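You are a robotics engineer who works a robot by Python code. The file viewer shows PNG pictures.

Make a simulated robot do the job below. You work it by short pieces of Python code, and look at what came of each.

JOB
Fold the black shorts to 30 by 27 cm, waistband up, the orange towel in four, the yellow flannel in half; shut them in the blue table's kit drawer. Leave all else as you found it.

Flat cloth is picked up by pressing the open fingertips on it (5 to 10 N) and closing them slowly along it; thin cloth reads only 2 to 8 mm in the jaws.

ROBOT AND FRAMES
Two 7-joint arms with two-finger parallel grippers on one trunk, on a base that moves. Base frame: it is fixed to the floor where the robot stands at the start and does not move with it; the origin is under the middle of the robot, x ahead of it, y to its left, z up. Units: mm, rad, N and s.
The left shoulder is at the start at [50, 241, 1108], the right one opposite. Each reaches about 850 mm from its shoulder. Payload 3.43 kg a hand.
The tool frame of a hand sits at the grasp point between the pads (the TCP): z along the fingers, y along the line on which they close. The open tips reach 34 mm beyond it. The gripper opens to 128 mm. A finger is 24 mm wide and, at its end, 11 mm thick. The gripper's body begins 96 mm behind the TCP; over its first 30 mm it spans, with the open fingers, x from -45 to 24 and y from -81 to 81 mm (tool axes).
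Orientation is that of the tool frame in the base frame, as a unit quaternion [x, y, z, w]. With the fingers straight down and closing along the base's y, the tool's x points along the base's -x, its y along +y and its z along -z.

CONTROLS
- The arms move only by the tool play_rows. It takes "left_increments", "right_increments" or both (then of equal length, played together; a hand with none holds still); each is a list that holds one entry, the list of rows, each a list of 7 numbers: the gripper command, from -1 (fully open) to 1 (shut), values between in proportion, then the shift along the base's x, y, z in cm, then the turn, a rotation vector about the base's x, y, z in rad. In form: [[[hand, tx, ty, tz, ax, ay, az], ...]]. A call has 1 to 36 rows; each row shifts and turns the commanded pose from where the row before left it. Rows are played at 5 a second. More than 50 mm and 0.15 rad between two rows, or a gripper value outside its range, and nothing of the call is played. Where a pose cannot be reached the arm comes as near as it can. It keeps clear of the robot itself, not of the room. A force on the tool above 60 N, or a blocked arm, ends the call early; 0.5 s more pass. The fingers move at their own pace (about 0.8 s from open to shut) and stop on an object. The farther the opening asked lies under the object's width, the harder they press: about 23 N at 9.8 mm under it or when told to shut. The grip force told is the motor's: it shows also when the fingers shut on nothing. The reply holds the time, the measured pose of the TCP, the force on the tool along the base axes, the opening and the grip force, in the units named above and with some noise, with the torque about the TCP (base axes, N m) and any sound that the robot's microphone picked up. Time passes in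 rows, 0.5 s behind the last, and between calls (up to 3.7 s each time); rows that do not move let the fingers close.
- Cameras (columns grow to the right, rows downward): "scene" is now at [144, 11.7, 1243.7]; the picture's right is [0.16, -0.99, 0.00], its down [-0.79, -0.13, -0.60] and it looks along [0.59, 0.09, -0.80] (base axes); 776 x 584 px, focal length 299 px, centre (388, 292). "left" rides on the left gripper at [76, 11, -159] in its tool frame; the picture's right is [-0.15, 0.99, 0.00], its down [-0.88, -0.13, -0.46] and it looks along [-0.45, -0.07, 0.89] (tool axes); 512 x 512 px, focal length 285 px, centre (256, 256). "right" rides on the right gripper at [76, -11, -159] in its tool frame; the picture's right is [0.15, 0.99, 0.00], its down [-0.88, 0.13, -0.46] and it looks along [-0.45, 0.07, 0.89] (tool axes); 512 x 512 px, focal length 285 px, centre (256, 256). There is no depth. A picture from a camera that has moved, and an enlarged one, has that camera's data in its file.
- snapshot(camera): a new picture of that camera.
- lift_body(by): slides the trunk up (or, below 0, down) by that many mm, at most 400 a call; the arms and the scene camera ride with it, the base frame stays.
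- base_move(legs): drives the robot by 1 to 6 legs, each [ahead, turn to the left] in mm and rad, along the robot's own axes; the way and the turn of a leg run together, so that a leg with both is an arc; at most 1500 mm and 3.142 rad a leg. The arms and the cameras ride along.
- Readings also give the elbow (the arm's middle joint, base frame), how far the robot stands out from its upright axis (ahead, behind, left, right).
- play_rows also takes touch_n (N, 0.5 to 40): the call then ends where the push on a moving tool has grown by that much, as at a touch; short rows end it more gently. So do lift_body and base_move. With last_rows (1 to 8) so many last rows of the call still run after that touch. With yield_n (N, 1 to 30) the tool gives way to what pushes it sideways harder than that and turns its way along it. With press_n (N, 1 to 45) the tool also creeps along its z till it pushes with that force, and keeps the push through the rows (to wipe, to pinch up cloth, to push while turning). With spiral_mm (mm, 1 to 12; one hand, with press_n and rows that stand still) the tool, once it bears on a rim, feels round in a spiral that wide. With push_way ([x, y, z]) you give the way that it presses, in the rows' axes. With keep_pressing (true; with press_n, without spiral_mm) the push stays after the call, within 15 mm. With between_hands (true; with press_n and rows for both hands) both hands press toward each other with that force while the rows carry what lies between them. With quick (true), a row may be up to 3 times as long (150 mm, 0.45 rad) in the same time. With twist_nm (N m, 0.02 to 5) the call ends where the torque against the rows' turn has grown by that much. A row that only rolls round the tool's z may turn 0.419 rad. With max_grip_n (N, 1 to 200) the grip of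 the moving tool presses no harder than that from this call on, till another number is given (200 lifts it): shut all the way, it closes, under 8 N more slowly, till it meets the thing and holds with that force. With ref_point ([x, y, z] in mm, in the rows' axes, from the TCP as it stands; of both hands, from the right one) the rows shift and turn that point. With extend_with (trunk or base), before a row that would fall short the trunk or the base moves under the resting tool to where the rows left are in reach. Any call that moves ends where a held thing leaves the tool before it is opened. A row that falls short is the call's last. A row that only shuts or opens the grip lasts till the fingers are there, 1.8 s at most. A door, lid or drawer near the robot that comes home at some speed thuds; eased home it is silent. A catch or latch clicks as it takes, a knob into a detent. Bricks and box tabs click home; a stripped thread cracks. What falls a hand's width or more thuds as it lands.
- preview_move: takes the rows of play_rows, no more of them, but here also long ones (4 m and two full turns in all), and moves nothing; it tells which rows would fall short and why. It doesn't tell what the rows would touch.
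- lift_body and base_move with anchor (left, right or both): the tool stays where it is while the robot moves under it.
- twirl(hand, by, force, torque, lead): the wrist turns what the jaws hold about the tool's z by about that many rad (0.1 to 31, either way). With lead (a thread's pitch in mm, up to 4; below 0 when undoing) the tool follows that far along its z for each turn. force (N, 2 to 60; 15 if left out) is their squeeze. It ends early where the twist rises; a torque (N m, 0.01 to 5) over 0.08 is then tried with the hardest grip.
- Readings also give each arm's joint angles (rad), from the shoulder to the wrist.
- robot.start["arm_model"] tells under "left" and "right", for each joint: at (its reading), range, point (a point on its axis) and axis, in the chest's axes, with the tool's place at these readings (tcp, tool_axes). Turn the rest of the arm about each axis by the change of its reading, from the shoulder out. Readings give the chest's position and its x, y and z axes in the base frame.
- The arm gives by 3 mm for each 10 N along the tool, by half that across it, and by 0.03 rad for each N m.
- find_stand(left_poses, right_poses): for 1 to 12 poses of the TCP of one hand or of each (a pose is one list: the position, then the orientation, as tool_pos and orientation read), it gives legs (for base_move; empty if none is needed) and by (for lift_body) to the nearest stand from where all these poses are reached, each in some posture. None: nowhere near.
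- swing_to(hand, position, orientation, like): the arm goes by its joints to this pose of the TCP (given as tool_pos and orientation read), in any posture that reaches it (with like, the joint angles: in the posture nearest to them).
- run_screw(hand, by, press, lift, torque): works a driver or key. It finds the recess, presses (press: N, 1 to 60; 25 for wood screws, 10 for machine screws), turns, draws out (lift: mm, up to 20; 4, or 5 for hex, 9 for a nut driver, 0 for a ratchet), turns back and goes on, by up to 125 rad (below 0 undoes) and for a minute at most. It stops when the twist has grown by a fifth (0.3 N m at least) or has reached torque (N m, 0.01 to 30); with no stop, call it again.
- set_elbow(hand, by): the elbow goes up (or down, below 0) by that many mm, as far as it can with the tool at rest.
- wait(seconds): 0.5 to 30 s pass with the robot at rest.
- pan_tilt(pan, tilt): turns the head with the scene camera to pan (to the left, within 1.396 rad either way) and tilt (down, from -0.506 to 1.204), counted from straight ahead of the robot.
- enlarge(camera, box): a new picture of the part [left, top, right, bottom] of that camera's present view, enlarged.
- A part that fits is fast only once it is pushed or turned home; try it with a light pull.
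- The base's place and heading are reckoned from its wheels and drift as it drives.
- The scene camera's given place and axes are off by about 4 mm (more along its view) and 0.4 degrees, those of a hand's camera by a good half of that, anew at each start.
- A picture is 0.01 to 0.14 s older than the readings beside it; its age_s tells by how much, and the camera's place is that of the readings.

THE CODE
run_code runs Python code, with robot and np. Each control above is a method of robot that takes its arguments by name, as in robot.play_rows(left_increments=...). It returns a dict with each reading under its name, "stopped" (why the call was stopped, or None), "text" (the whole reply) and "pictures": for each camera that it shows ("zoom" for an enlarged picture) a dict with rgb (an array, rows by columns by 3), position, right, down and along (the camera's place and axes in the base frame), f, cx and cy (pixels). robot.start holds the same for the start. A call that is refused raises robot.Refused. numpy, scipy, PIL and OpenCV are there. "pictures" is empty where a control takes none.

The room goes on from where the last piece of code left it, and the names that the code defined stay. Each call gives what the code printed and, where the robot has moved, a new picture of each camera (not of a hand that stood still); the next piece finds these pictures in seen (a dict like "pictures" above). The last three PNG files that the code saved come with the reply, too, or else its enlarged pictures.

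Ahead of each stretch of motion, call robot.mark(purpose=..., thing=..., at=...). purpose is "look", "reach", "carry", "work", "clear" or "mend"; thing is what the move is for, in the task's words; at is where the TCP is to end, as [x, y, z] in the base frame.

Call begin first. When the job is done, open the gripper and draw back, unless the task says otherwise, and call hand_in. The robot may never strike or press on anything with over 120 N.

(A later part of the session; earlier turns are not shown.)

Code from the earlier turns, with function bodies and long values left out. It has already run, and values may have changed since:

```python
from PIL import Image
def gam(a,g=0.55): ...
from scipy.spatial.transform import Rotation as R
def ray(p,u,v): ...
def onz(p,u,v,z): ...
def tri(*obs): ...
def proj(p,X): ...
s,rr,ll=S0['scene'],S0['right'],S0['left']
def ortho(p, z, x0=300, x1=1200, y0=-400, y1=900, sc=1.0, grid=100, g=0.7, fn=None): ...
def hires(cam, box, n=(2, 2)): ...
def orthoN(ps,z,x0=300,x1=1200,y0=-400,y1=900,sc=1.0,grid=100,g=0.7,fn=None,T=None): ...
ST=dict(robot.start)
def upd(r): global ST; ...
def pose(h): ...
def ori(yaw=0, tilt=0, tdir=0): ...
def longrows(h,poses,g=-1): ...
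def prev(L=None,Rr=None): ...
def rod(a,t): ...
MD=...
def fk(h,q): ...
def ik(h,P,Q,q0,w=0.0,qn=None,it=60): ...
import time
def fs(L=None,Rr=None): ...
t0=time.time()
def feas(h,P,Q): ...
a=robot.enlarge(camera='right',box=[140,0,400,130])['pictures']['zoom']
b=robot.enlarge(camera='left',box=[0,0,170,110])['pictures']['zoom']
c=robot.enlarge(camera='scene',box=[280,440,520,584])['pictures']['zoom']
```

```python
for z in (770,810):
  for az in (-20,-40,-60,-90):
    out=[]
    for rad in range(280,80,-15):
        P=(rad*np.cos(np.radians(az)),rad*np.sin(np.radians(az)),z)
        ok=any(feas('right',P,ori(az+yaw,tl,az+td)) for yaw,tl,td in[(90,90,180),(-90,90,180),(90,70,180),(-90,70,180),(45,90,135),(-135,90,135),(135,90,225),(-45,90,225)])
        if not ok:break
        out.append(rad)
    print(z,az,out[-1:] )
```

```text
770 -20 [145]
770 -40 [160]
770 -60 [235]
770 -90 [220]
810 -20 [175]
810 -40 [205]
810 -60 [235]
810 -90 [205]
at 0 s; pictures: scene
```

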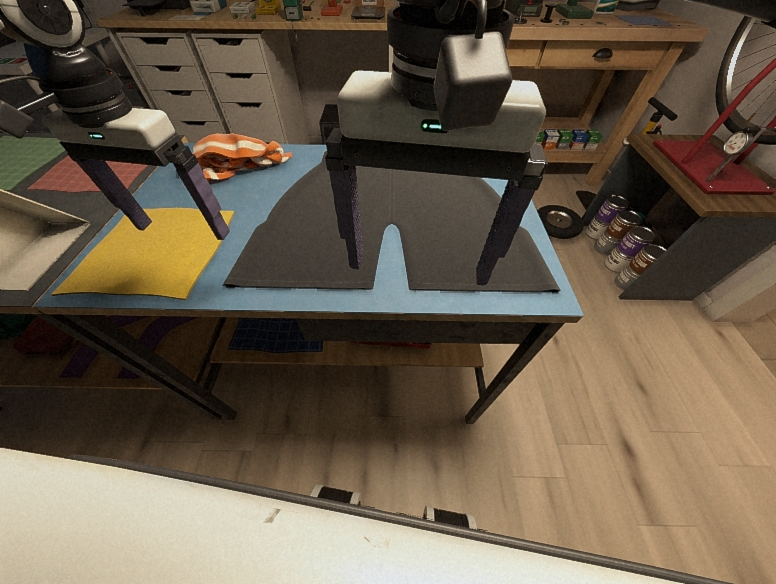

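```python
from scipy.spatial.transform import Slerp
from scipy.interpolate import PchipInterpolator
TO=np.array([475.,-281.]);TH=0.133
def W(x,y,z=0): return np.array([TO[0]+x*np.cos(TH)-y*np.sin(TH),TO[1]+x*np.sin(TH)+y*np.cos(TH),z])
def Tb(P):
    d=np.array(P[:2])-TO;return np.array([d[0]*np.cos(TH)+d[1]*np.sin(TH),-d[0]*np.sin(TH)+d[1]*np.cos(TH),P[2] if len(P)>2 else 0])
def O(yaw=0,tilt=0,tdir=0): return R.from_euler('z',TH)*ori(yaw,tilt,tdir)
def G(w): return float(np.clip(1-w/64,-1,1))
GR={'left':-1.,'right':-1.}
def show(r=None):
    for h in('left','right'):
        p,q=pose(h);qt=R.from_euler('z',-TH)*q
        print(h,'T',Tb(p).round(1),'z',qt.apply([0,0,1]).round(2),'y',qt.apply([0,1,0]).round(2),'w',ST[h+'_width'],'F',ST[h+'_ft_force'],'gf',ST[h+'_gripper_force'],'q',np.round(ST[h+'_joint angles'],2))
    b=ST['robot x, y, heading'];print('base T',Tb([b[0],b[1],0]).round()[:2],round(np.degrees(b[2]-TH),1),'chest z',ST['chest position'][2],'t',ST['t'],'stopped',ST.get('stopped'))
    if r is not None:
        known=('t','left_','right_','trunk travel','robot x','stands out','chest','head pan')
        for l in r['text'].split('\n'):
            if not l.startswith(known) or (l.startswith('t') and not l.startswith(('t:','trunk travel'))): print('  >',l)
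def path(h,wps,n,ease=True,start=None):
    # wps: list of (P,Q,grip or None[,fraction]); returns n poses
    p,q=start or pose(h)
    Ps=[p]+[np.array(w[0],float) for w in wps];Qs=[q]+[w[1] for w in wps]
    gs=[GR[h]]
    for w in wps: gs.append(gs[-1] if len(w)<3 or w[2] is None else w[2])
    if all(len(w)>3 for w in wps): u=np.r_[0,[w[3] for w in wps]]
    else:
        d=[max(np.linalg.norm(Ps[i+1]-Ps[i]),330*(Qs[i+1]*Qs[i].inv()).magnitude(),1) for i in range(len(wps))];u=np.r_[0,np.cumsum(d)]/sum(d)
    t=np.arange(1,n+1)/n
    if ease: t=0.5*t+0.5*(1-np.cos(np.pi*t))/2
    t=np.clip(t,0,1)
    Pi=PchipInterpolator(u,np.array(Ps))(t);Qi=Slerp(u,R.concatenate(Qs))(t);gi=np.interp(t,u,gs)
    return [(Pi[i],Qi[i],float(gi[i])) for i in range(n)]
def torows(h,pp,start=None):
    p,q=start or pose(h);rows=[]
    for P,Q,g in pp:
        rows.append([float(g),*map(float,(P-p)/10),*map(float,(Q*q.inv()).as_rotvec())]);p,q=P,Q
    return rows
def plan(L=None,Rr=None,v=40,w=0.13,n=None,ease=True,hold=0):
    hs={h:x for h,x in(('left',L),('right',Rr)) if x}
    for k in ([n] if n else range(1,200)):
        rows={h:torows(h,path(h,x,k,ease)) for h,x in hs.items()}
        if n or all(max(np.linalg.norm(r_[1:4])*10 for r_ in rs)<=v and max(np.linalg.norm(r_[4:]) for r_ in rs)<=w for rs in rows.values()):break
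    for h in rows: rows[h]+= [[rows[h][-1][0],0,0,0,0,0,0]]*hold
    return rows
def pv(rows):
    t=robot.preview_move(**{h+'_increments':[x[:36]] for h,x in rows.items()})['text'];print('preview',len(next(iter(rows.values()))),'rows:',t);return t
def play(rows,**kw):
    n=len(next(iter(rows.values())))
    for i in range(0,n,36):
        r=upd(robot.play_rows(**{h+'_increments':[x[i:i+36]] for h,x in rows.items()},**kw))
        for h,x in rows.items(): GR[h]=x[min(i+35,n-1)][0]
        if r['stopped']:break
    return r
def mark(p,t,at): robot.mark(purpose=p,thing=t,at=[float(round(x)) for x in at])
def chest(bx,by,phi,z=1107.8): # table-frame stand -> (origin,R)
    return W(bx,by,z),R.from_euler('z',TH+np.radians(phi))
def ikc(h,P,Q,C,q0): return ik(h,C[1].inv().apply(np.array(P)-C[0]),C[1].inv()*Q,q0)
rng=np.random.default_rng(0)
def sols(h,P,Q,C,N=25):
    out=[]
    for k in range(N):
        q0=rng.uniform(MD[h]['rg'][:,0],MD[h]['rg'][:,1]);q0[0]=rng.uniform(0,2.5);q0[1]=rng.uniform(0,1.4)
        q,e,a,pts=ikc(h,P,Q,C,q0)
        if e<1 and a<.01: out.append((round(float(np.min(np.minimum(q-MD[h]['rg'][:,0],MD[h]['rg'][:,1]-q))),2),q.round(2),pts[3].round()))
    return sorted(out,key=lambda x:-x[0])
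C=chest(-195,340,25)
for nm,h,P,Q in [('hemL','left',W(95,615,835),O(0)),('waistL','right',W(515,500,832),O(0,30,0))]:
    print(nm)
    for x in sols(h,P,Q,C)[:8]:print(x)
show()
```

```text
hemL
(0.46, array([ 1.51,  0.67, -1.63,  2.05,  1.48, -1.51,  0.95]), array([305., 417., -17.]))
(0.46, array([ 1.73,  0.64, -1.87,  2.05,  1.59, -1.33,  0.96]), array([308., 410.,  35.]))
(0.27, array([ 2.09,  0.46, -2.29,  2.05, -1.32,  0.97, -2.24]), array([303., 365., 130.]))
(0.23, array([ 2.12,  0.43, -2.33,  2.05, -1.29,  0.93, -2.25]), array([302., 358., 139.]))
(0.14, array([ 1.08,  0.6 , -1.14,  2.05,  1.26, -1.87,  0.88]), array([ 288.,  401., -119.]))
(0.08, array([ 2.24,  0.31, -2.48,  2.05,  2.  , -0.77,  0.81]), array([294., 324., 173.]))
(0.07, array([ 1.  ,  0.57, -1.05,  2.05, -1.93,  1.94, -2.29]), array([ 283.,  393., -138.]))
waistL
(0.56, array([ 1.52,  0.16, -1.76,  0.82,  1.16, -1.18,  1.24]), array([ 359., -271.,  -20.]))
(0.55, array([ 1.36,  0.16, -1.36,  0.82, -2.32,  1.32, -1.99]), array([ 353., -270.,  -61.]))
(0.54, array([ 1.58,  0.14, -1.92,  0.82, -1.83,  1.12, -1.88]), array([ 360., -266.,   -3.]))
(0.53, array([ 1.61,  0.13, -1.98,  0.82, -1.78,  1.09, -1.87]), array([ 360., -264.,    3.]))
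(0.53, array([ 1.26,  0.12, -1.11,  0.82,  0.6 , -1.39,  1.07]), array([ 348., -262.,  -86.]))
(0.52, array([ 1.25,  0.12, -1.08,  0.82,  0.57, -1.4 ,  1.05]), array([ 347., -260.,  -89.]))
(0.48, array([ 1.19,  0.08, -0.9 ,  0.82,  0.41, -1.43,  0.99]), array([ 342., -249., -105.]))
(0.4, array([ 1.11,  0.  , -0.65,  0.82,  0.19, -1.46,  0.88]), array([ 335., -230., -122.]))
left T [ 80.4 674.6 949.7] z [-0.  0. -1.] y [0.13 0.99 0.  ] w 127.9 F [0.0, 0.0, 0.0] gf 0.1 q [-0.69  2.2   0.56  1.61  2.05 -1.34  0.36]
right T [ -63.   303.3 1030. ] z [ 0.  0. -1.] y [0.13 0.99 0.  ] w 127.9 F [0.0, 0.0, 0.0] gf 0.1 q [ 1.95  0.2  -1.49  1.67 -1.18  1.69 -1.64]
base T [-433.  345.] -7.7 chest z 1107.8 t 0.0 stopped None
at 0 s; pictures: none, as the robot has not moved
```

```python
mark('reach','black shorts',W(137,507,1030))
r=upd(robot.base_move(legs=[[130,0.04],[108,0.53]]));show(r)
mark('look','black shorts',pose('right')[0])
r=upd(robot.pan_tilt(pan=-0.35,tilt=1.0));show(r)
```

```text
left T [ 53.6 902.5 950.4] z [-0.  0. -1.] y [-0.43  0.91  0.  ] w 127.9 F [1.4, -0.2, 1.5] gf 0.1 q [-0.68  2.2   0.56  1.61  2.05 -1.35  0.36]
right T [ 134.4  513.1 1030.4] z [ 0.  0. -1.] y [-0.43  0.9   0.  ] w 127.9 F [-1.7, 1.2, -0.8] gf 0.0 q [ 1.95  0.2  -1.48  1.67 -1.18  1.69 -1.64]
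base T [-200.  345.] 25.3 chest z 1107.8 t 2.9 stopped None
left T [ 53.5 902.9 950.2] z [-0.  0. -1.] y [-0.43  0.91  0.  ] w 127.9 F [1.1, 0.0, 1.3] gf 0.2 q [-0.68  2.2   0.56  1.61  2.05 -1.35  0.36]
right T [ 134.7  513.5 1030.1] z [ 0.  0. -1.] y [-0.43  0.9   0.  ] w 127.9 F [-1.7, 1.2, -0.8] gf 0.0 q [ 1.95  0.2  -1.48  1.67 -1.18  1.69 -1.64]
base T [-200.  345.] 25.3 chest z 1107.8 t 4.3 stopped None
at 4 s; pictures: scene, right, left
```

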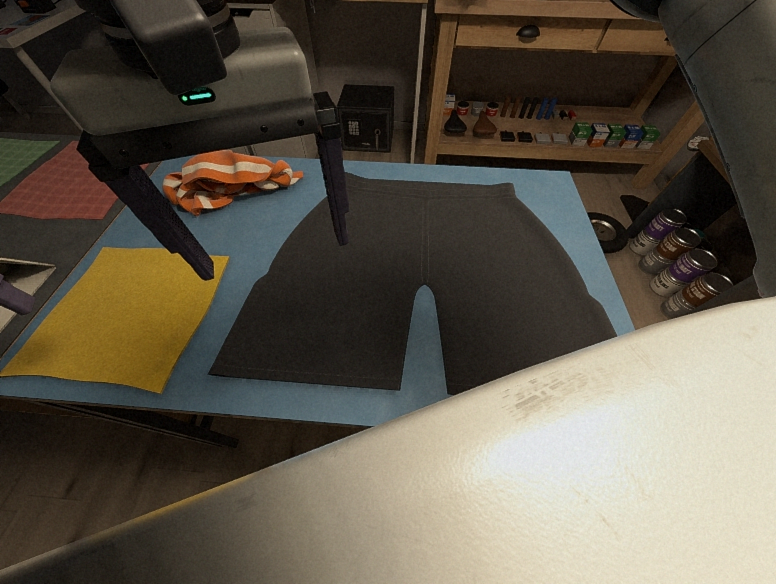

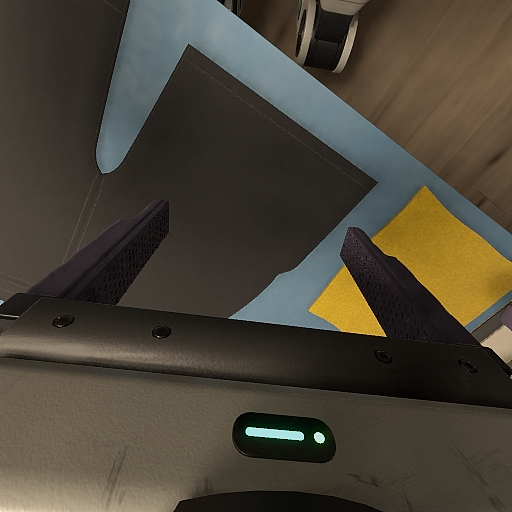

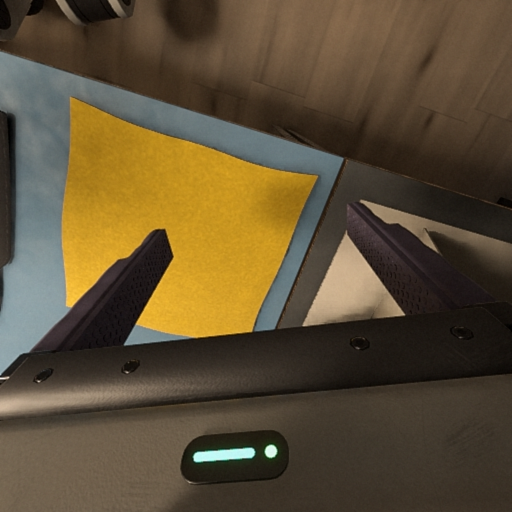

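```python
S1=dict(seen)
def tmap(ps,z=800,x0=-60,x1=680,y0=-80,y1=1060,sc=1.1,fn='a.png',g=0.6,grid=50):
    return orthoN(ps,z,x0,x1,y0,y1,sc,grid,g,fn,T=(TO,TH))
tl=hires('scene',[0,130,680,440],(3,2))
tmap([S1['scene']]+tl)
tmap([S1['right']],fn='b.png',sc=0.8)
tmap([S1['left']],fn='c.png',sc=0.8)
s1,r1,l1=S1['scene'],S1['right'],S1['left']
for nm,o in [('hemL',((s1,209,374),(r1,377,183))),('flannel nr',((s1,163,392),(r1,425,185),(l1,70,96))),('fl far r',((s1,229,256),(r1,308,310))),('hem in',((s1,400,389),(r1,189,44)))]:
    X,e=tri(*o);print(nm,Tb(X).round(1),e)
```

```text
hemL [ 51.4 660.6 793.8] [np.float64(0.8), np.float64(0.8)]
flannel nr [ 17.8 710.9 802.9] [np.float64(0.4), np.float64(0.5), np.float64(0.1)]
fl far r [275.2 716.6 794.9] [np.float64(0.6), np.float64(0.6)]
hem in [ 55.9 372.7 794.8] [np.float64(1.6), np.float64(1.6)]
at 4 s; pictures: a.png, b.png, c.png
```

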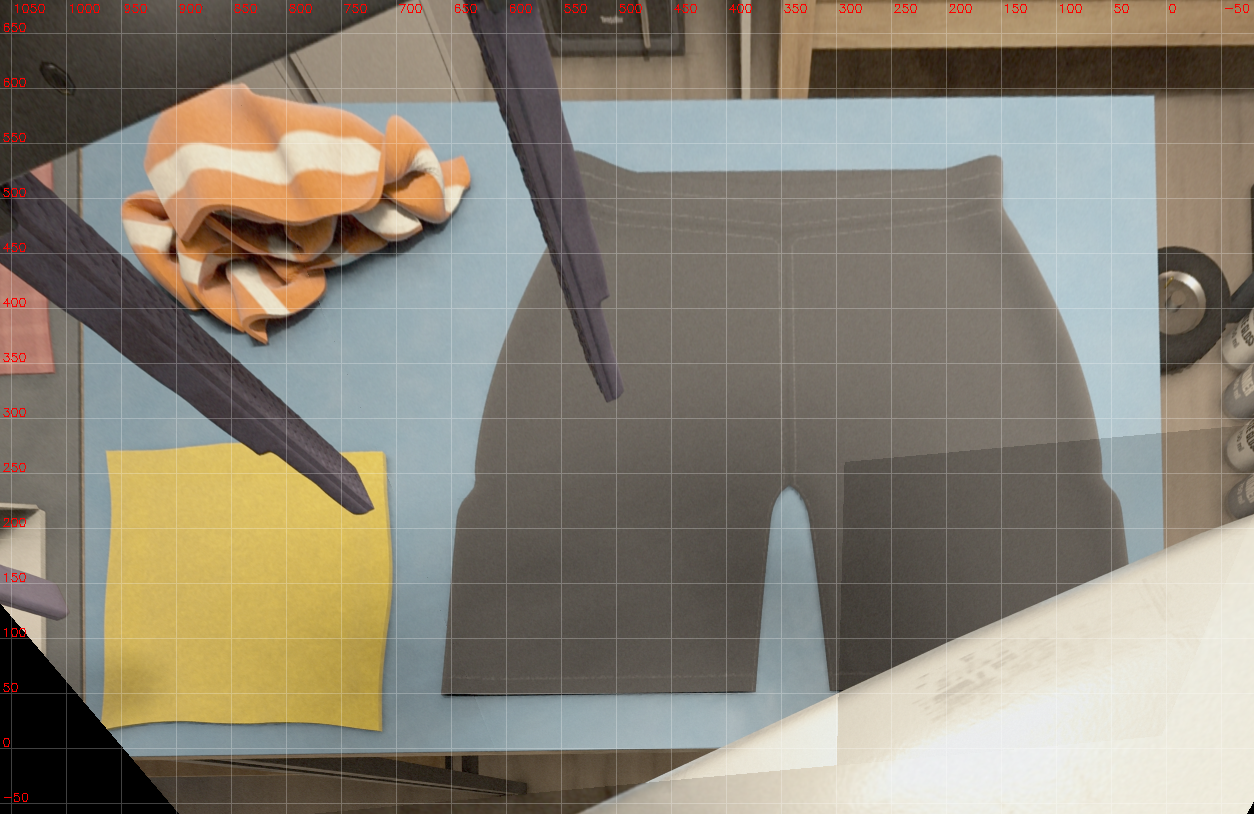

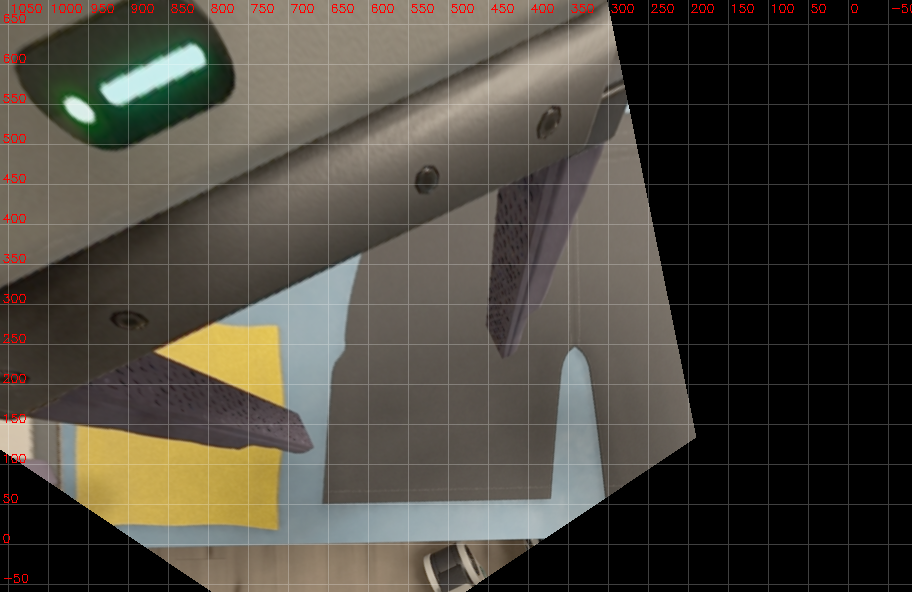

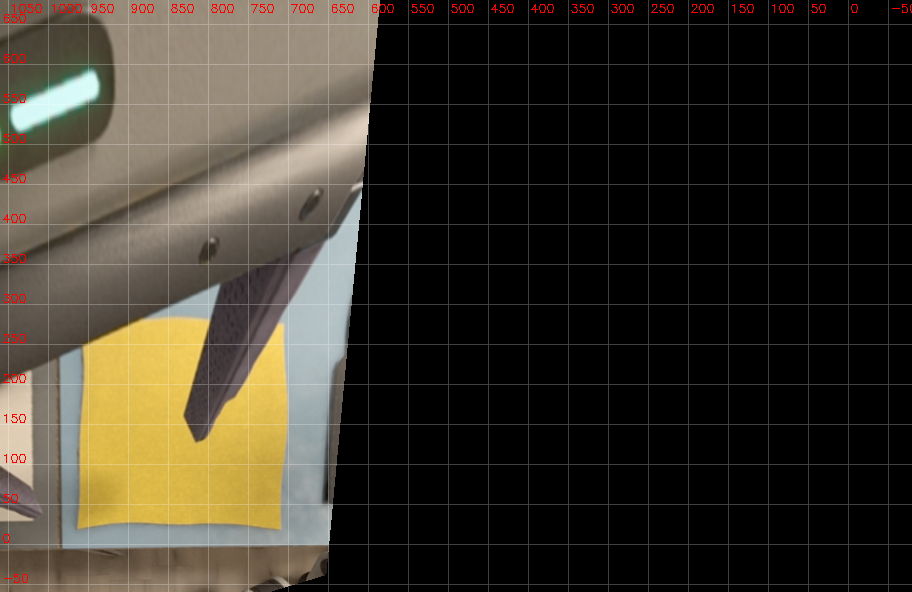

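```python
gR=(492,501);gL=(95,616)
rows=plan(Rr=[(W(380,503,960),O(8,14,0),G(80)),(W(gR[0]-15,gR[1],872),O(0,22,0),G(60))],v=45)
pv(rows)
mark('reach','black shorts, waist corner',W(gR[0]-15,gR[1],872))
r=play(rows);show(r)
mark('reach','black shorts, hem corner',W(*gL,900))
try:
    r=upd(robot.swing_to(hand='left',position=W(*gL,900).tolist(),orientation=O(0).as_quat().tolist(),like=[1.73,0.64,-1.87,2.05,1.59,-1.33,0.96]));show(r)
except robot.Refused as e: print('refused',e)
```

```text
preview 11 rows: every row is in reach
left T [ 53.6 902.9 950.5] z [-0.  0. -1.] y [-0.43  0.91  0.  ] w 127.9 F [2.2, 0.2, 1.4] gf 0.0 q [-0.68  2.2   0.56  1.61  2.05 -1.35  0.36]
right T [476.7 501.5 871.5] z [ 0.37  0.   -0.93] y [-0.  1.  0.] w 60.2 F [-2.6, -2.0, -1.3] gf 0.1 q [ 1.65  0.21 -1.81  0.94 -1.74  1.29 -1.92]
base T [-200.  345.] 25.3 chest z 1107.4 t 6.9 stopped None
  > right joints allow a turn about the tool's z of: [4.887, -1.047]
left T [ 25.8 781.9 855.7] z [ 0.07 -0.38 -0.92] y [-0.61  0.71 -0.34] w 127.9 F [-3.1, 2.8, 7.0] gf 0.1 q [ 0.89  1.24 -0.87  1.88  1.77 -1.55  0.8 ]
right T [475.3 503.1 872.2] z [ 0.38  0.   -0.93] y [-0.  1.  0.] w 60.2 F [2.1, -2.4, -1.7] gf 0.1 q [ 1.65  0.21 -1.81  0.94 -1.74  1.29 -1.92]
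base T [-201.  345.] 25.4 chest z 1108.7 t 10.3 stopped stopped (left hand): the force on the tool passed its limit at 71 N (the readings are from after the stop); the commanded pose is now the measured one
  > stops so far: 1, the hardest at 71 N
  > stopped (left hand): the force on the tool passed its limit at 71 N (the readings are from after the stop); the commanded pose is now the measured one
at 10 s; hardest force stop 71 N; pictures: scene, right, left
```

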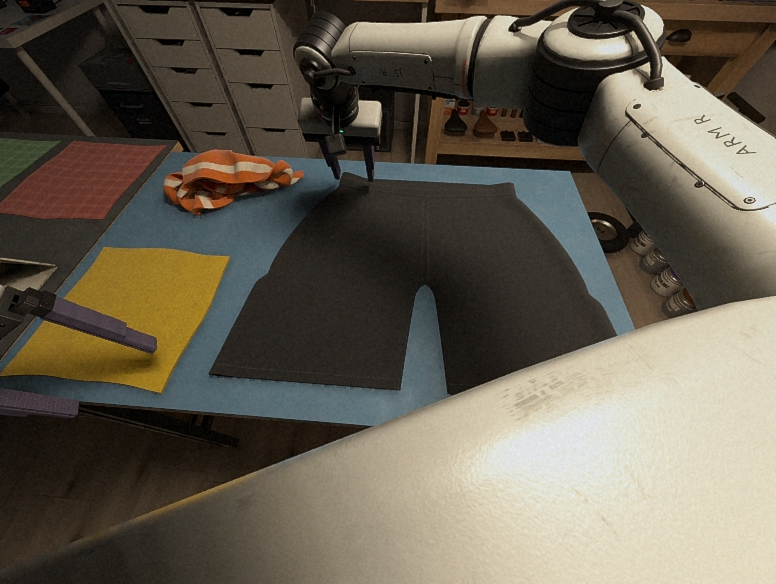

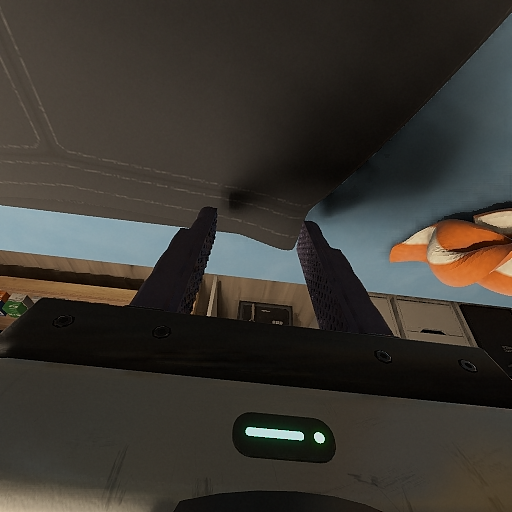

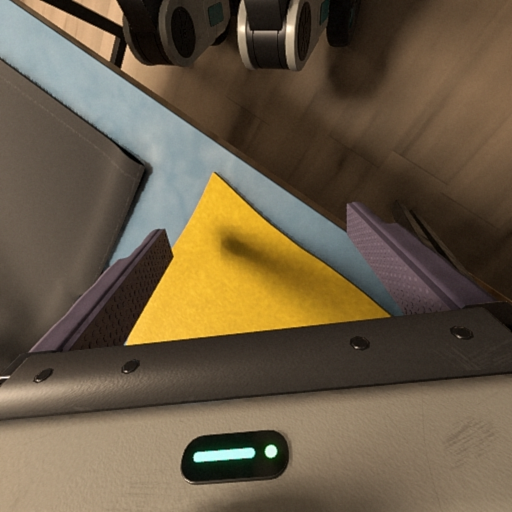

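```python
p,q=pose('left')
rows=plan(L=[(p+[0,0,35],q,-1),(W(65,700,905),O(10,8,-90),G(90)),(W(*gL,868),O(0),G(60))],v=35)
pv(rows)
mark('mend','black shorts, hem corner',W(*gL,868))
r=play(rows);show(r)
```

```text
preview 10 rows: every row is in reach
left T [ 94.2 617.3 865.7] z [ 0.   -0.03 -1.  ] y [ 0.    1.   -0.03] w 60.2 F [2.5, 0.2, 2.7] gf 0.0 q [ 1.26  0.63 -1.25  2.05  1.42 -1.78  0.92]
right T [474.8 504.5 871.6] z [ 0.38  0.   -0.93] y [-0.01  1.   -0.  ] w 60.2 F [0.7, -0.9, -2.4] gf 0.0 q [ 1.65  0.21 -1.81  0.94 -1.74  1.29 -1.92]
base T [-201.  346.] 25.7 chest z 1107.8 t 12.8 stopped None
  > left joints allow a turn about the tool's z of: [3.84, -2.094]
  > stops so far: 1, the hardest at 71 N
at 13 s; pictures: scene, left
```

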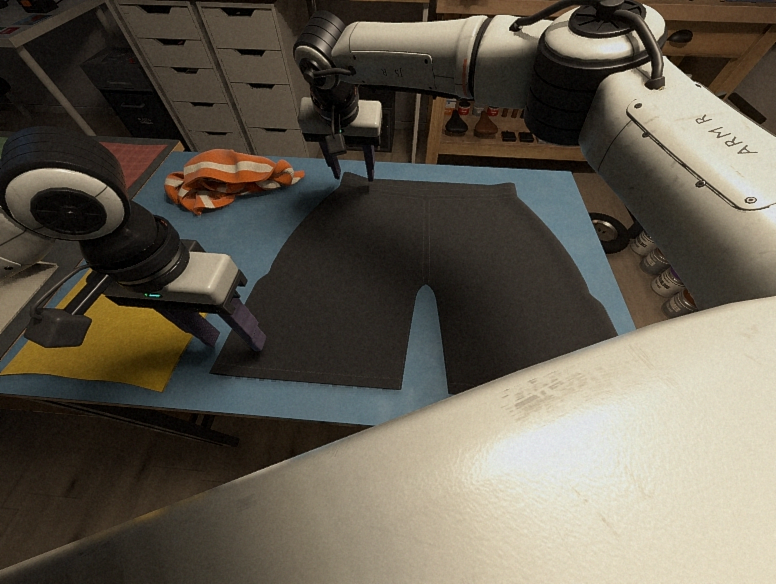

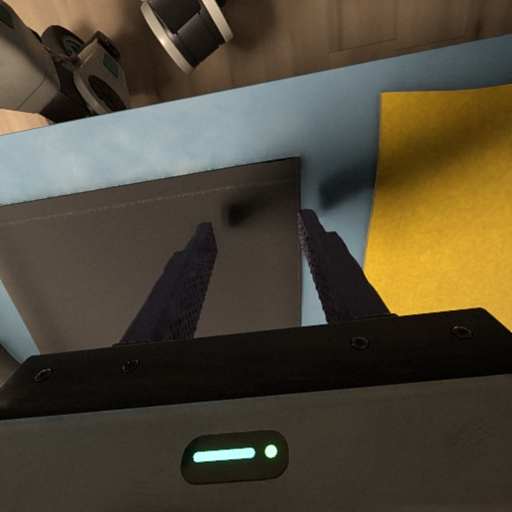

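```python
r=robot.snapshot(camera='left');print(r['text']);l2=r['pictures']['left']
r=robot.snapshot(camera='right');r2=r['pictures']['right']
X,e=tri((l2,299,157),(r1,377,183),(s1,209,374));print(Tb(X),e)
for z in(795,800):
    print(z,[Tb(onz(l2,*uv,z)).round() for uv in[(299,157),(301,260),(381,92)]])
    print(z,[Tb(onz(r2,*uv,z)).round() for uv in[(292,249),(308,208),(400,125),(240,232)]])
for p,c,n in((l2,'left','a.png'),(r2,'right','b.png')):
    z=robot.enlarge(camera=c,box=[160,120,360,320])['pictures']['zoom'];Image.fromarray(gam(z['rgb'],.5)).save(n)
```

```text
taken
[ 51.40176445 655.67427021 802.1       ] [np.float64(1.7), np.float64(0.8), np.float64(2.4)]
795 [array([ 54., 656., 795.]), array([144., 650., 795.]), array([ 19., 715., 795.])]
795 [array([550., 548., 795.]), array([497., 549., 795.]), array([417., 590., 795.]), array([537., 494., 795.])]
800 [array([ 53., 655., 800.]), array([141., 650., 800.]), array([ 19., 714., 800.])]
800 [array([545., 547., 800.]), array([493., 548., 800.]), array([415., 587., 800.]), array([532., 494., 800.])]
at 13 s; pictures: a.png, b.png
```

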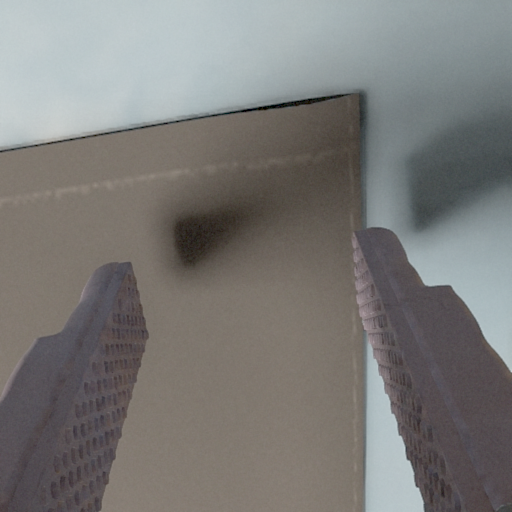

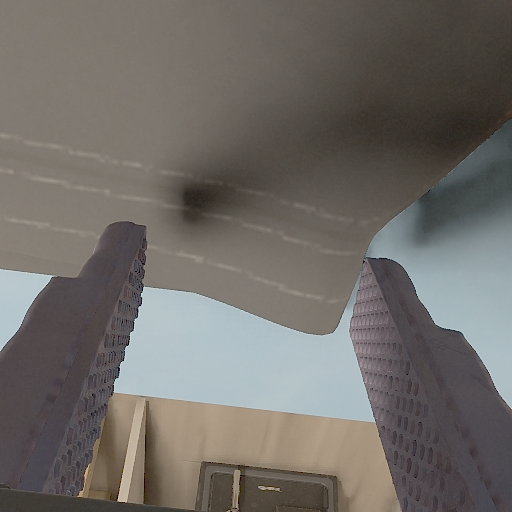

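```python
mark('reach','black shorts, left corners',W(95,607,832))
rows=plan(L=[(W(95,607,845),O(0),G(76))],Rr=[(W(494,500,848),O(0,22,0),G(76))],n=4)
r=play(rows);show(r)
def still(h,n,g=None): return [[GR[h] if g is None else g,0,0,0,0,0,0] for _ in range(n)]
r=play({'left':still('left',8),'right':still('right',8)},press_n=8);show(r)
```

```text
left T [ 95.2 607.1 845.5] z [ 0.   -0.01 -1.  ] y [ 0.    1.   -0.01] w 76.3 F [-0.8, 0.5, 2.2] gf 0.1 q [ 1.24  0.59 -1.29  2.04  1.36 -1.77  0.94]
right T [494.  500.4 847.9] z [ 0.37 -0.   -0.93] y [ 0.  1. -0.] w 76.3 F [-1.5, -1.6, -0.6] gf 0.1 q [ 1.59  0.17 -1.81  0.81 -1.74  1.24 -1.99]
base T [-201.  346.] 25.7 chest z 1107.8 t 14.1 stopped None
  > left joints allow a turn about the tool's z of: [3.84, -2.094]
  > right joints allow a turn about the tool's z of: [5.061, -0.873]
  > stops so far: 1, the hardest at 71 N
left T [ 94.7 607.  835.6] z [ 0.   -0.01 -1.  ] y [ 0.    1.   -0.01] w 76.3 F [-0.5, 2.0, 4.3] gf 0.2 q [ 1.22  0.59 -1.3   2.04  1.34 -1.75  0.94]
right T [498.6 500.6 838.3] z [ 0.37 -0.   -0.93] y [ 0.01  1.   -0.  ] w 76.3 F [-4.0, -2.2, 5.8] gf 0.1 q [ 1.57  0.15 -1.81  0.75 -1.74  1.23 -2.02]
base T [-201.  346.] 25.7 chest z 1107.9 t 15.9 stopped None
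  > left joints allow a turn about the tool's z of: [3.84, -2.094]
  > right joints allow a turn about the tool's z of: [5.061, -0.873]
  > stops so far: 1, the hardest at 71 N
at 16 s; pictures: scene, right, left
```

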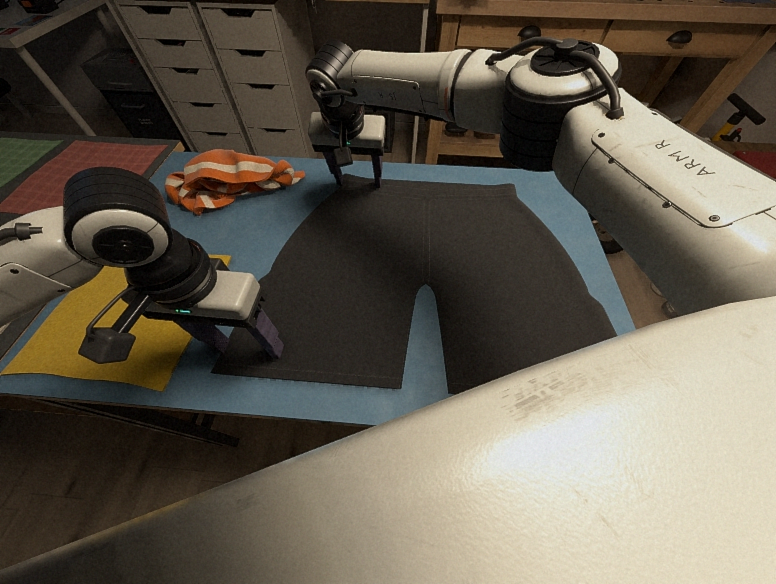

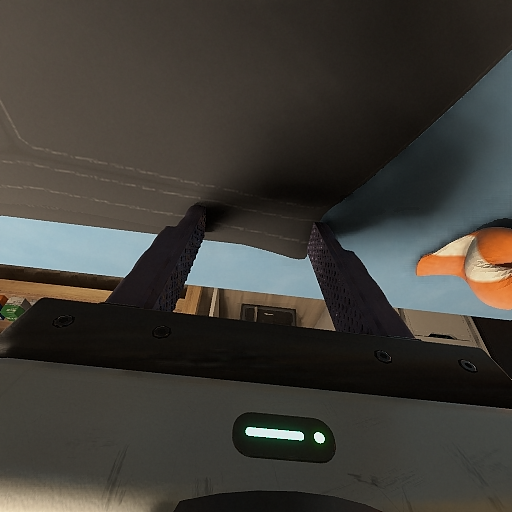

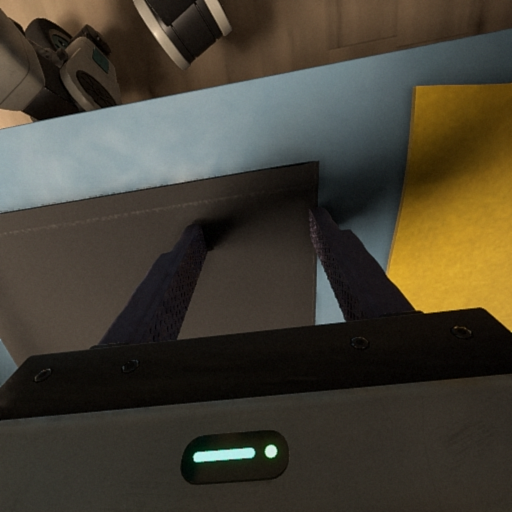

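```python
def Wd(dx,dy,dz=0): return np.array([dx*np.cos(TH)-dy*np.sin(TH),dx*np.sin(TH)+dy*np.cos(TH),dz])
def closerows(w0,d,n=10,end=3):
    # d: table-frame shift of the TCP over the closing
    rows=[];ws=list(np.linspace(w0,12,n+1)[1:])+[0]*end
    sh=np.r_[0,np.full(n,1/n),np.zeros(end-1)]
    for w,s_ in zip(ws,sh): rows.append([G(w),*map(float,Wd(*d)*s_/10),0.,0.,0.])
    return rows
mark('reach','black shorts, pinch left corners',W(95,575,835))
r=play({'left':closerows(76,(0,-32)),'right':closerows(76,(0,-32))},press_n=8);show(r)
for c,n in(('left','a.png'),('right','b.png')):
    z=robot.enlarge(camera=c,box=[140,100,380,340])['pictures']['zoom'];Image.fromarray(gam(z['rgb'],.5)).save(n)
```

```text
left T [ 95.7 575.3 835.7] z [ 0.01  0.   -1.  ] y [0. 1. 0.] w 4.8 F [1.2, 2.1, 8.2] gf 23.3 q [ 1.22  0.5  -1.32  2.04  1.32 -1.77  1.03]
right T [499.7 471.1 838.5] z [ 0.38  0.01 -0.93] y [-0.    1.    0.01] w 9.6 F [-2.9, 1.7, 6.9] gf 23.2 q [ 1.59  0.28 -1.82  0.93 -1.76  1.21 -1.97]
base T [-201.  346.] 25.7 chest z 1107.9 t 19.8 stopped None
  > left joints allow a turn about the tool's z of: [4.014, -1.92]
  > right joints allow a turn about the tool's z of: [5.061, -1.047]
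  > stops so far: 1, the hardest at 71 N
at 20 s; pictures: scene, right, left, a.png, b.png
```

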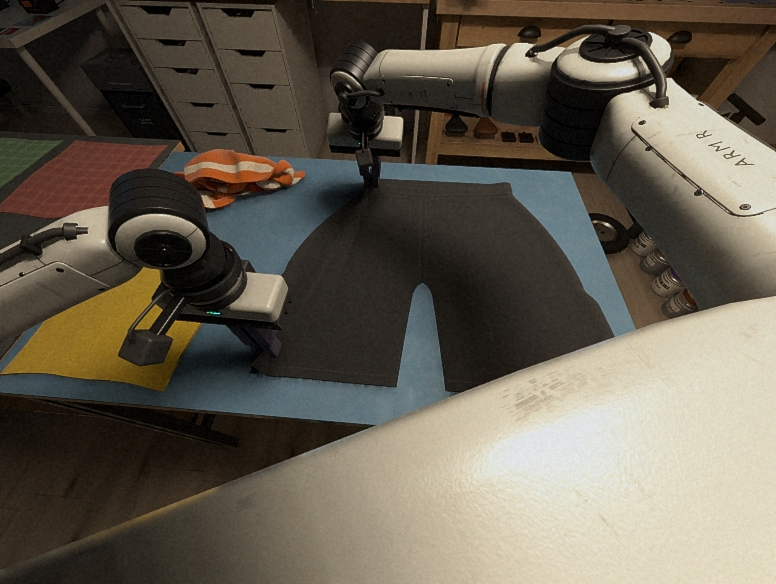

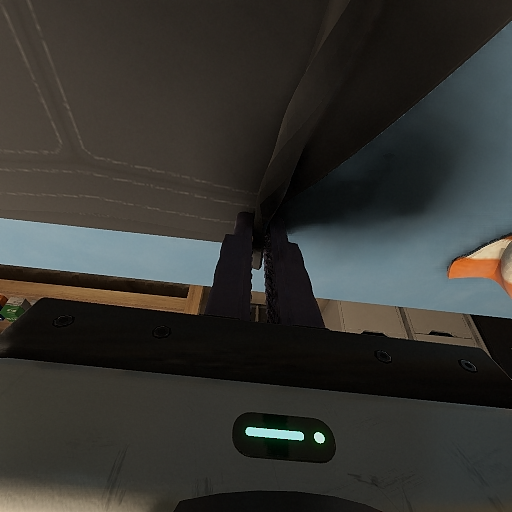

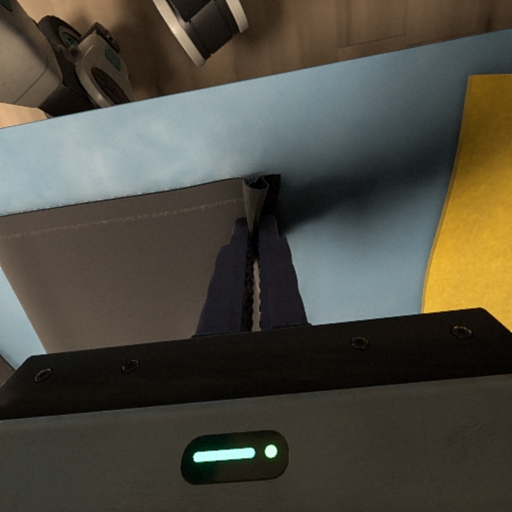

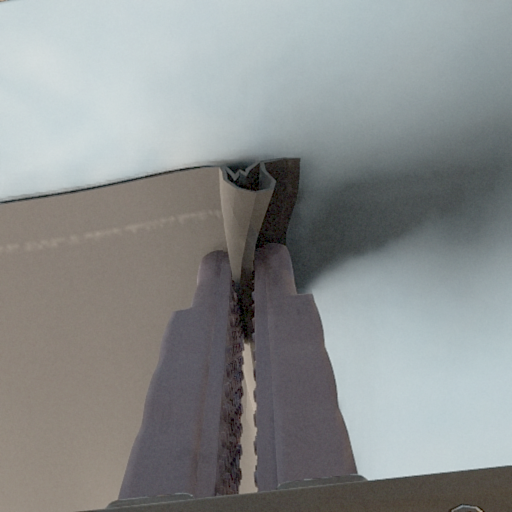

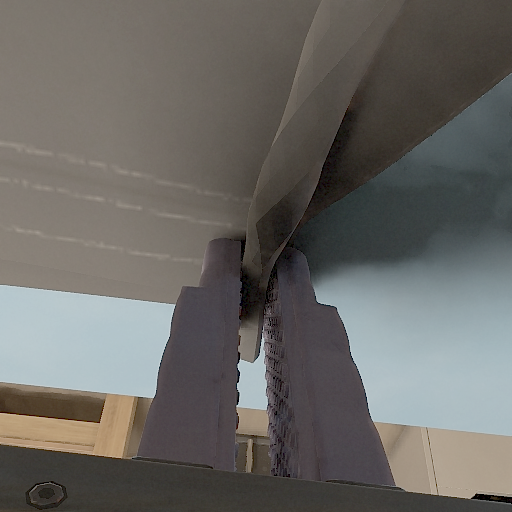

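```python
rows=plan(L=[(W(96,555,885),O(3),1,0.35),(W(104,440,950),O(16),1,1)],Rr=[(W(499,468,862),O(4,22,0),1,0.35),(W(499,452,885),O(14,24,14),1,1)],n=9)
pv(rows)
mark('work','black shorts, fold left half over right',W(104,440,950))
r=play(rows);show(r)
z=robot.enlarge(camera='scene',box=[200,120,520,420])['pictures']['zoom'];Image.fromarray(gam(z['rgb'],.5)).save('a.png')
```

```text
preview 9 rows: every row is in reach
left T [103.2 439.5 947.1] z [-0.01 -0.   -1.  ] y [-0.28  0.96 -0.  ] w 4.8 F [1.4, 1.0, 2.1] gf 22.8 q [ 1.65  0.09 -1.4   1.86  1.71 -1.72  1.63]
right T [499.6 448.6 879. ] z [ 0.39  0.09 -0.92] y [-0.24  0.97 -0.01] w 8.4 F [0.5, -0.5, -3.0] gf 21.1 q [ 1.67  0.44 -1.8   1.14 -1.75  1.19 -2.17]
base T [-201.  346.] 25.7 chest z 1106.6 t 22.1 stopped None
  > left joints allow a turn about the tool's z of: [4.538, -1.396]
  > right joints allow a turn about the tool's z of: [5.236, -0.698]
  > stops so far: 1, the hardest at 71 N
at 22 s; pictures: scene, right, left, a.png
```

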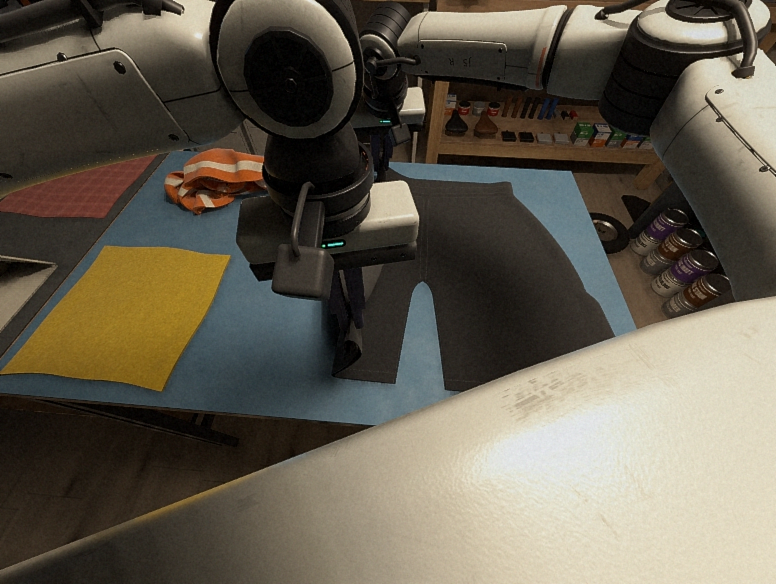

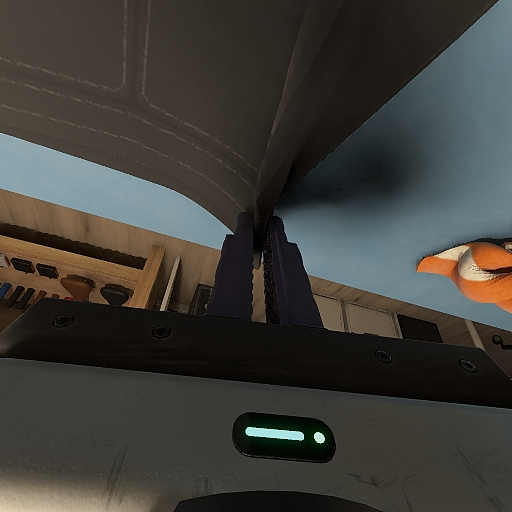

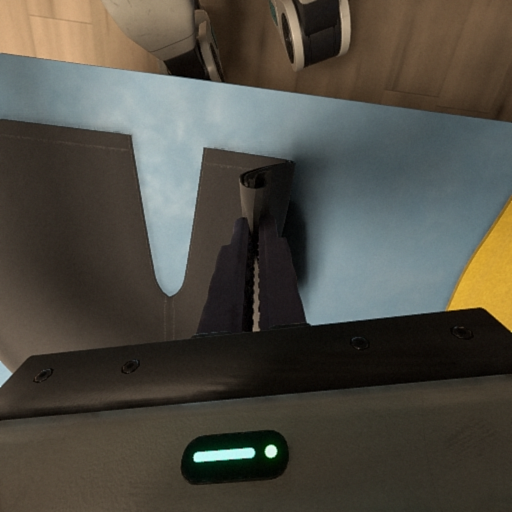

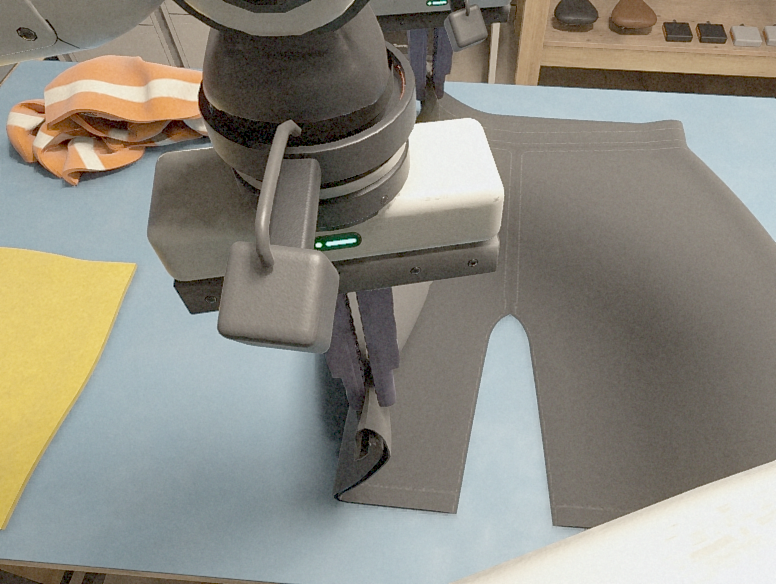

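```python
mark('work','black shorts, fold left half over right',W(117,352,947))
r=upd(robot.base_move(legs=[[0,-0.275]]));show(r)
pL,qL=pose('left');pR,qR=pose('right')
rows=plan(L=[(W(105,300,935),O(0,8,-90),1),(W(100,250,905),O(0,12,-90),1)],Rr=[(W(498,238,858),O(0,38,50),1)],n=8)
pv(rows)
```

```text
left T [117.8 354.  946.6] z [-0.01 -0.   -1.  ] y [-0.01  1.   -0.  ] w 4.8 F [2.0, 0.6, 1.9] gf 22.9 q [ 1.65  0.09 -1.4   1.86  1.71 -1.72  1.63]
right T [501.2 255.4 878.2] z [ 0.41 -0.02 -0.91] y [ 0.04  1.   -0.  ] w 8.6 F [0.9, 0.0, -1.9] gf 21.2 q [ 1.67  0.45 -1.8   1.16 -1.76  1.18 -2.16]
base T [-193.  346.] 9.5 chest z 1106.6 t 23.8 stopped None
  > stops so far: 1, the hardest at 71 N
preview 8 rows: every row is in reach
at 24 s; pictures: scene, right, left
```

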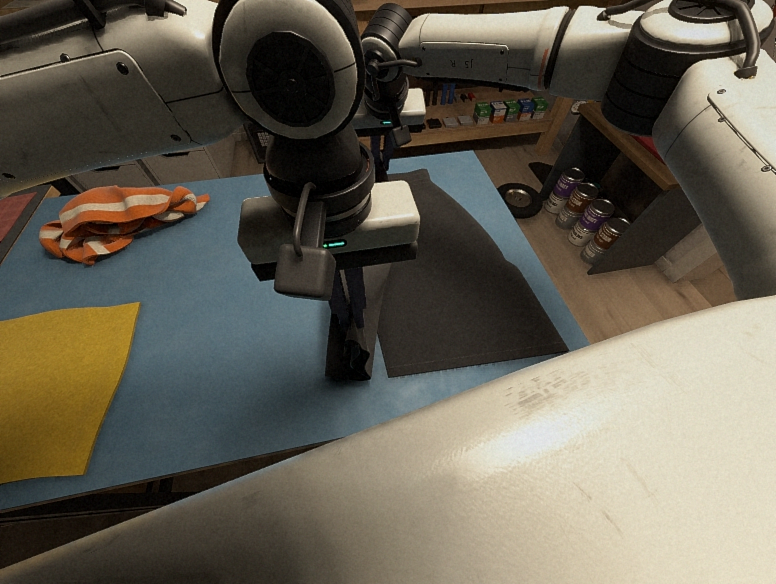

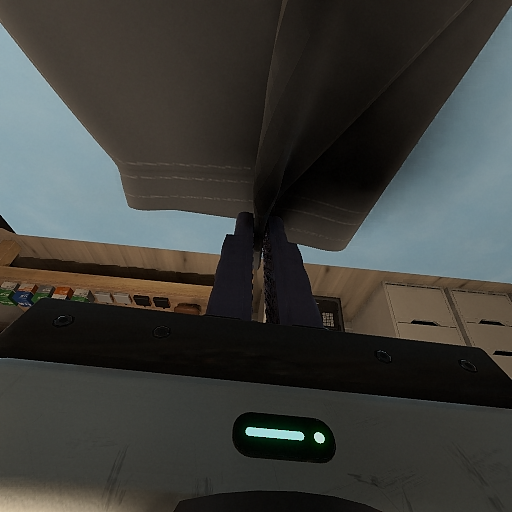

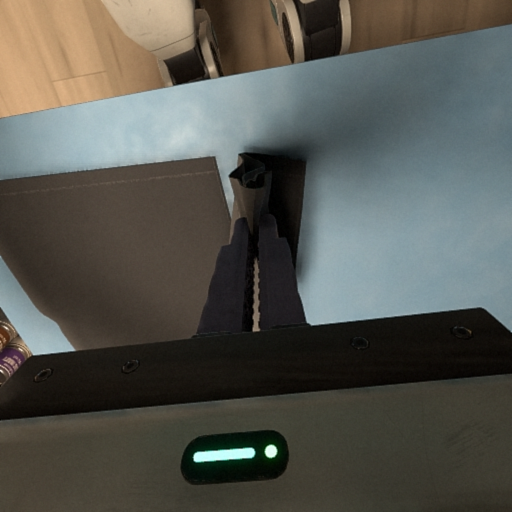

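```python
s_,r_,l_=seen['scene'],seen['right'],seen['left']
print('right cam',[Tb(onz(r_,*uv,806)).round() for uv in[(128,207),(119,164),(343,250),(365,212),(500,15)]])
print('left cam',[Tb(onz(l_,*uv,802)).round() for uv in[(215,156),(306,160),(240,153)]])
print('scene',[Tb(onz(s_,*uv,802)).round() for uv in[(387,376),(568,351),(427,169),(472,151),(139,302),(85,474),(326,378)]])
```

```text
right cam [array([548., 140., 806.]), array([503., 144., 806.]), array([572., 344., 806.]), array([522., 345., 806.]), array([390., 360., 806.])]
left cam [array([ 75., 318., 802.]), array([ 92., 410., 802.]), array([ 75., 344., 802.])]
scene [array([ 72., 322., 802.]), array([ 61.,  41., 802.]), array([539., 142., 802.]), array([590.,  13., 802.]), array([272., 713., 802.]), array([ 19., 713., 802.]), array([ 86., 410., 802.])]
at 24 s; pictures: none, as the robot has not moved
```

```python
def tip2tcp(P,Q): return np.array(P)-34*Q.apply([0,0,1])
Qr=O(-3,38,50)
rows=plan(L=[(W(110,300,940),O(-2,6,-90),1),(W(106,250,915),O(-3,10,-90),1)],Rr=[(tip2tcp(W(508,238,827),Qr),Qr,1)],n=8,hold=1)
pv(rows)
mark('work','black shorts, lay waist corner',tip2tcp(W(508,238,827),Qr))
r=play(rows);show(r)
```

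```text
preview 9 rows: every row is in reach
left T [105.6 249.9 914.7] z [-0.   -0.18 -0.98] y [ 0.05  0.98 -0.18] w 4.8 F [-1.4, 3.1, 0.5] gf 23.1 q [ 1.56 -0.11 -1.43  1.75  1.56 -1.53  1.64]
right T [493.9 220.8 853.9] z [ 0.4   0.47 -0.79] y [-0.06  0.87  0.49] w 8.4 F [1.6, 0.4, -3.4] gf 20.2 q [ 1.44  0.81 -1.57  1.28 -1.44  0.8  -2.53]
base T [-193.  346.] 9.5 chest z 1106.6 t 26.2 stopped None
  > left joints allow a turn about the tool's z of: [4.538, -1.396]
  > right joints allow a turn about the tool's z of: [5.934, -0.349]
  > stops so far: 1, the hardest at 71 N
at 26 s; pictures: scene, right, left
```

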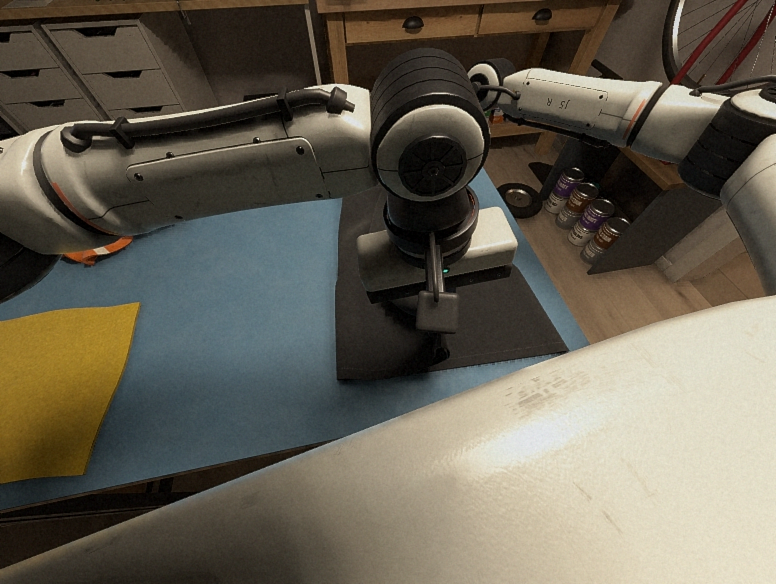

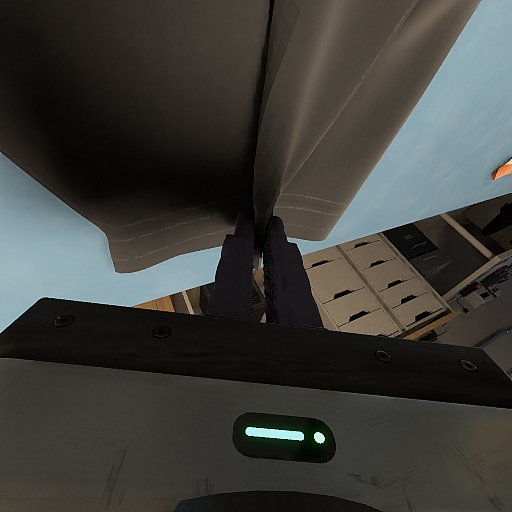

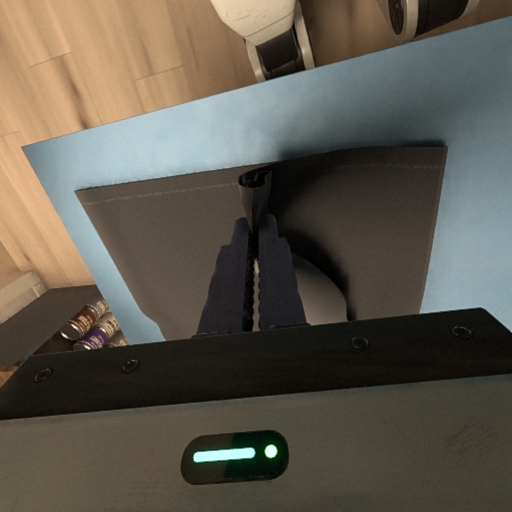

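```python
p,q=pose('right')
rows={'right':still('right',3,G(30))}
GR['right']=G(30)
rows['right']+=plan(Rr=[(p+Wd(-3,-60,0),q,G(30),0.55),(p+Wd(-15,-115,45),q,G(40),1)],n=9)['right']
pv(rows)
mark('clear','black shorts',p+Wd(-15,-115,45))
r=play(rows);show(r)
```

```text
preview 12 rows: every row is in reach
left T [105.7 250.1 914.9] z [-0.   -0.18 -0.98] y [ 0.05  0.98 -0.18] w 4.8 F [-1.4, 2.9, 0.8] gf 22.9 q [ 1.56 -0.11 -1.43  1.75  1.56 -1.53  1.64]
right T [479.  106.  899.1] z [ 0.39  0.48 -0.79] y [-0.06  0.87  0.5 ] w 40.3 F [1.7, 1.0, -3.1] gf 0.1 q [ 1.46  1.05 -1.46  1.3  -1.29  0.98 -2.77]
base T [-193.  346.] 9.5 chest z 1106.6 t 33.5 stopped None
  > right joints allow a turn about the tool's z of: [6.109, -0.175]
  > stops so far: 1, the hardest at 71 N
at 34 s; pictures: scene, right
```

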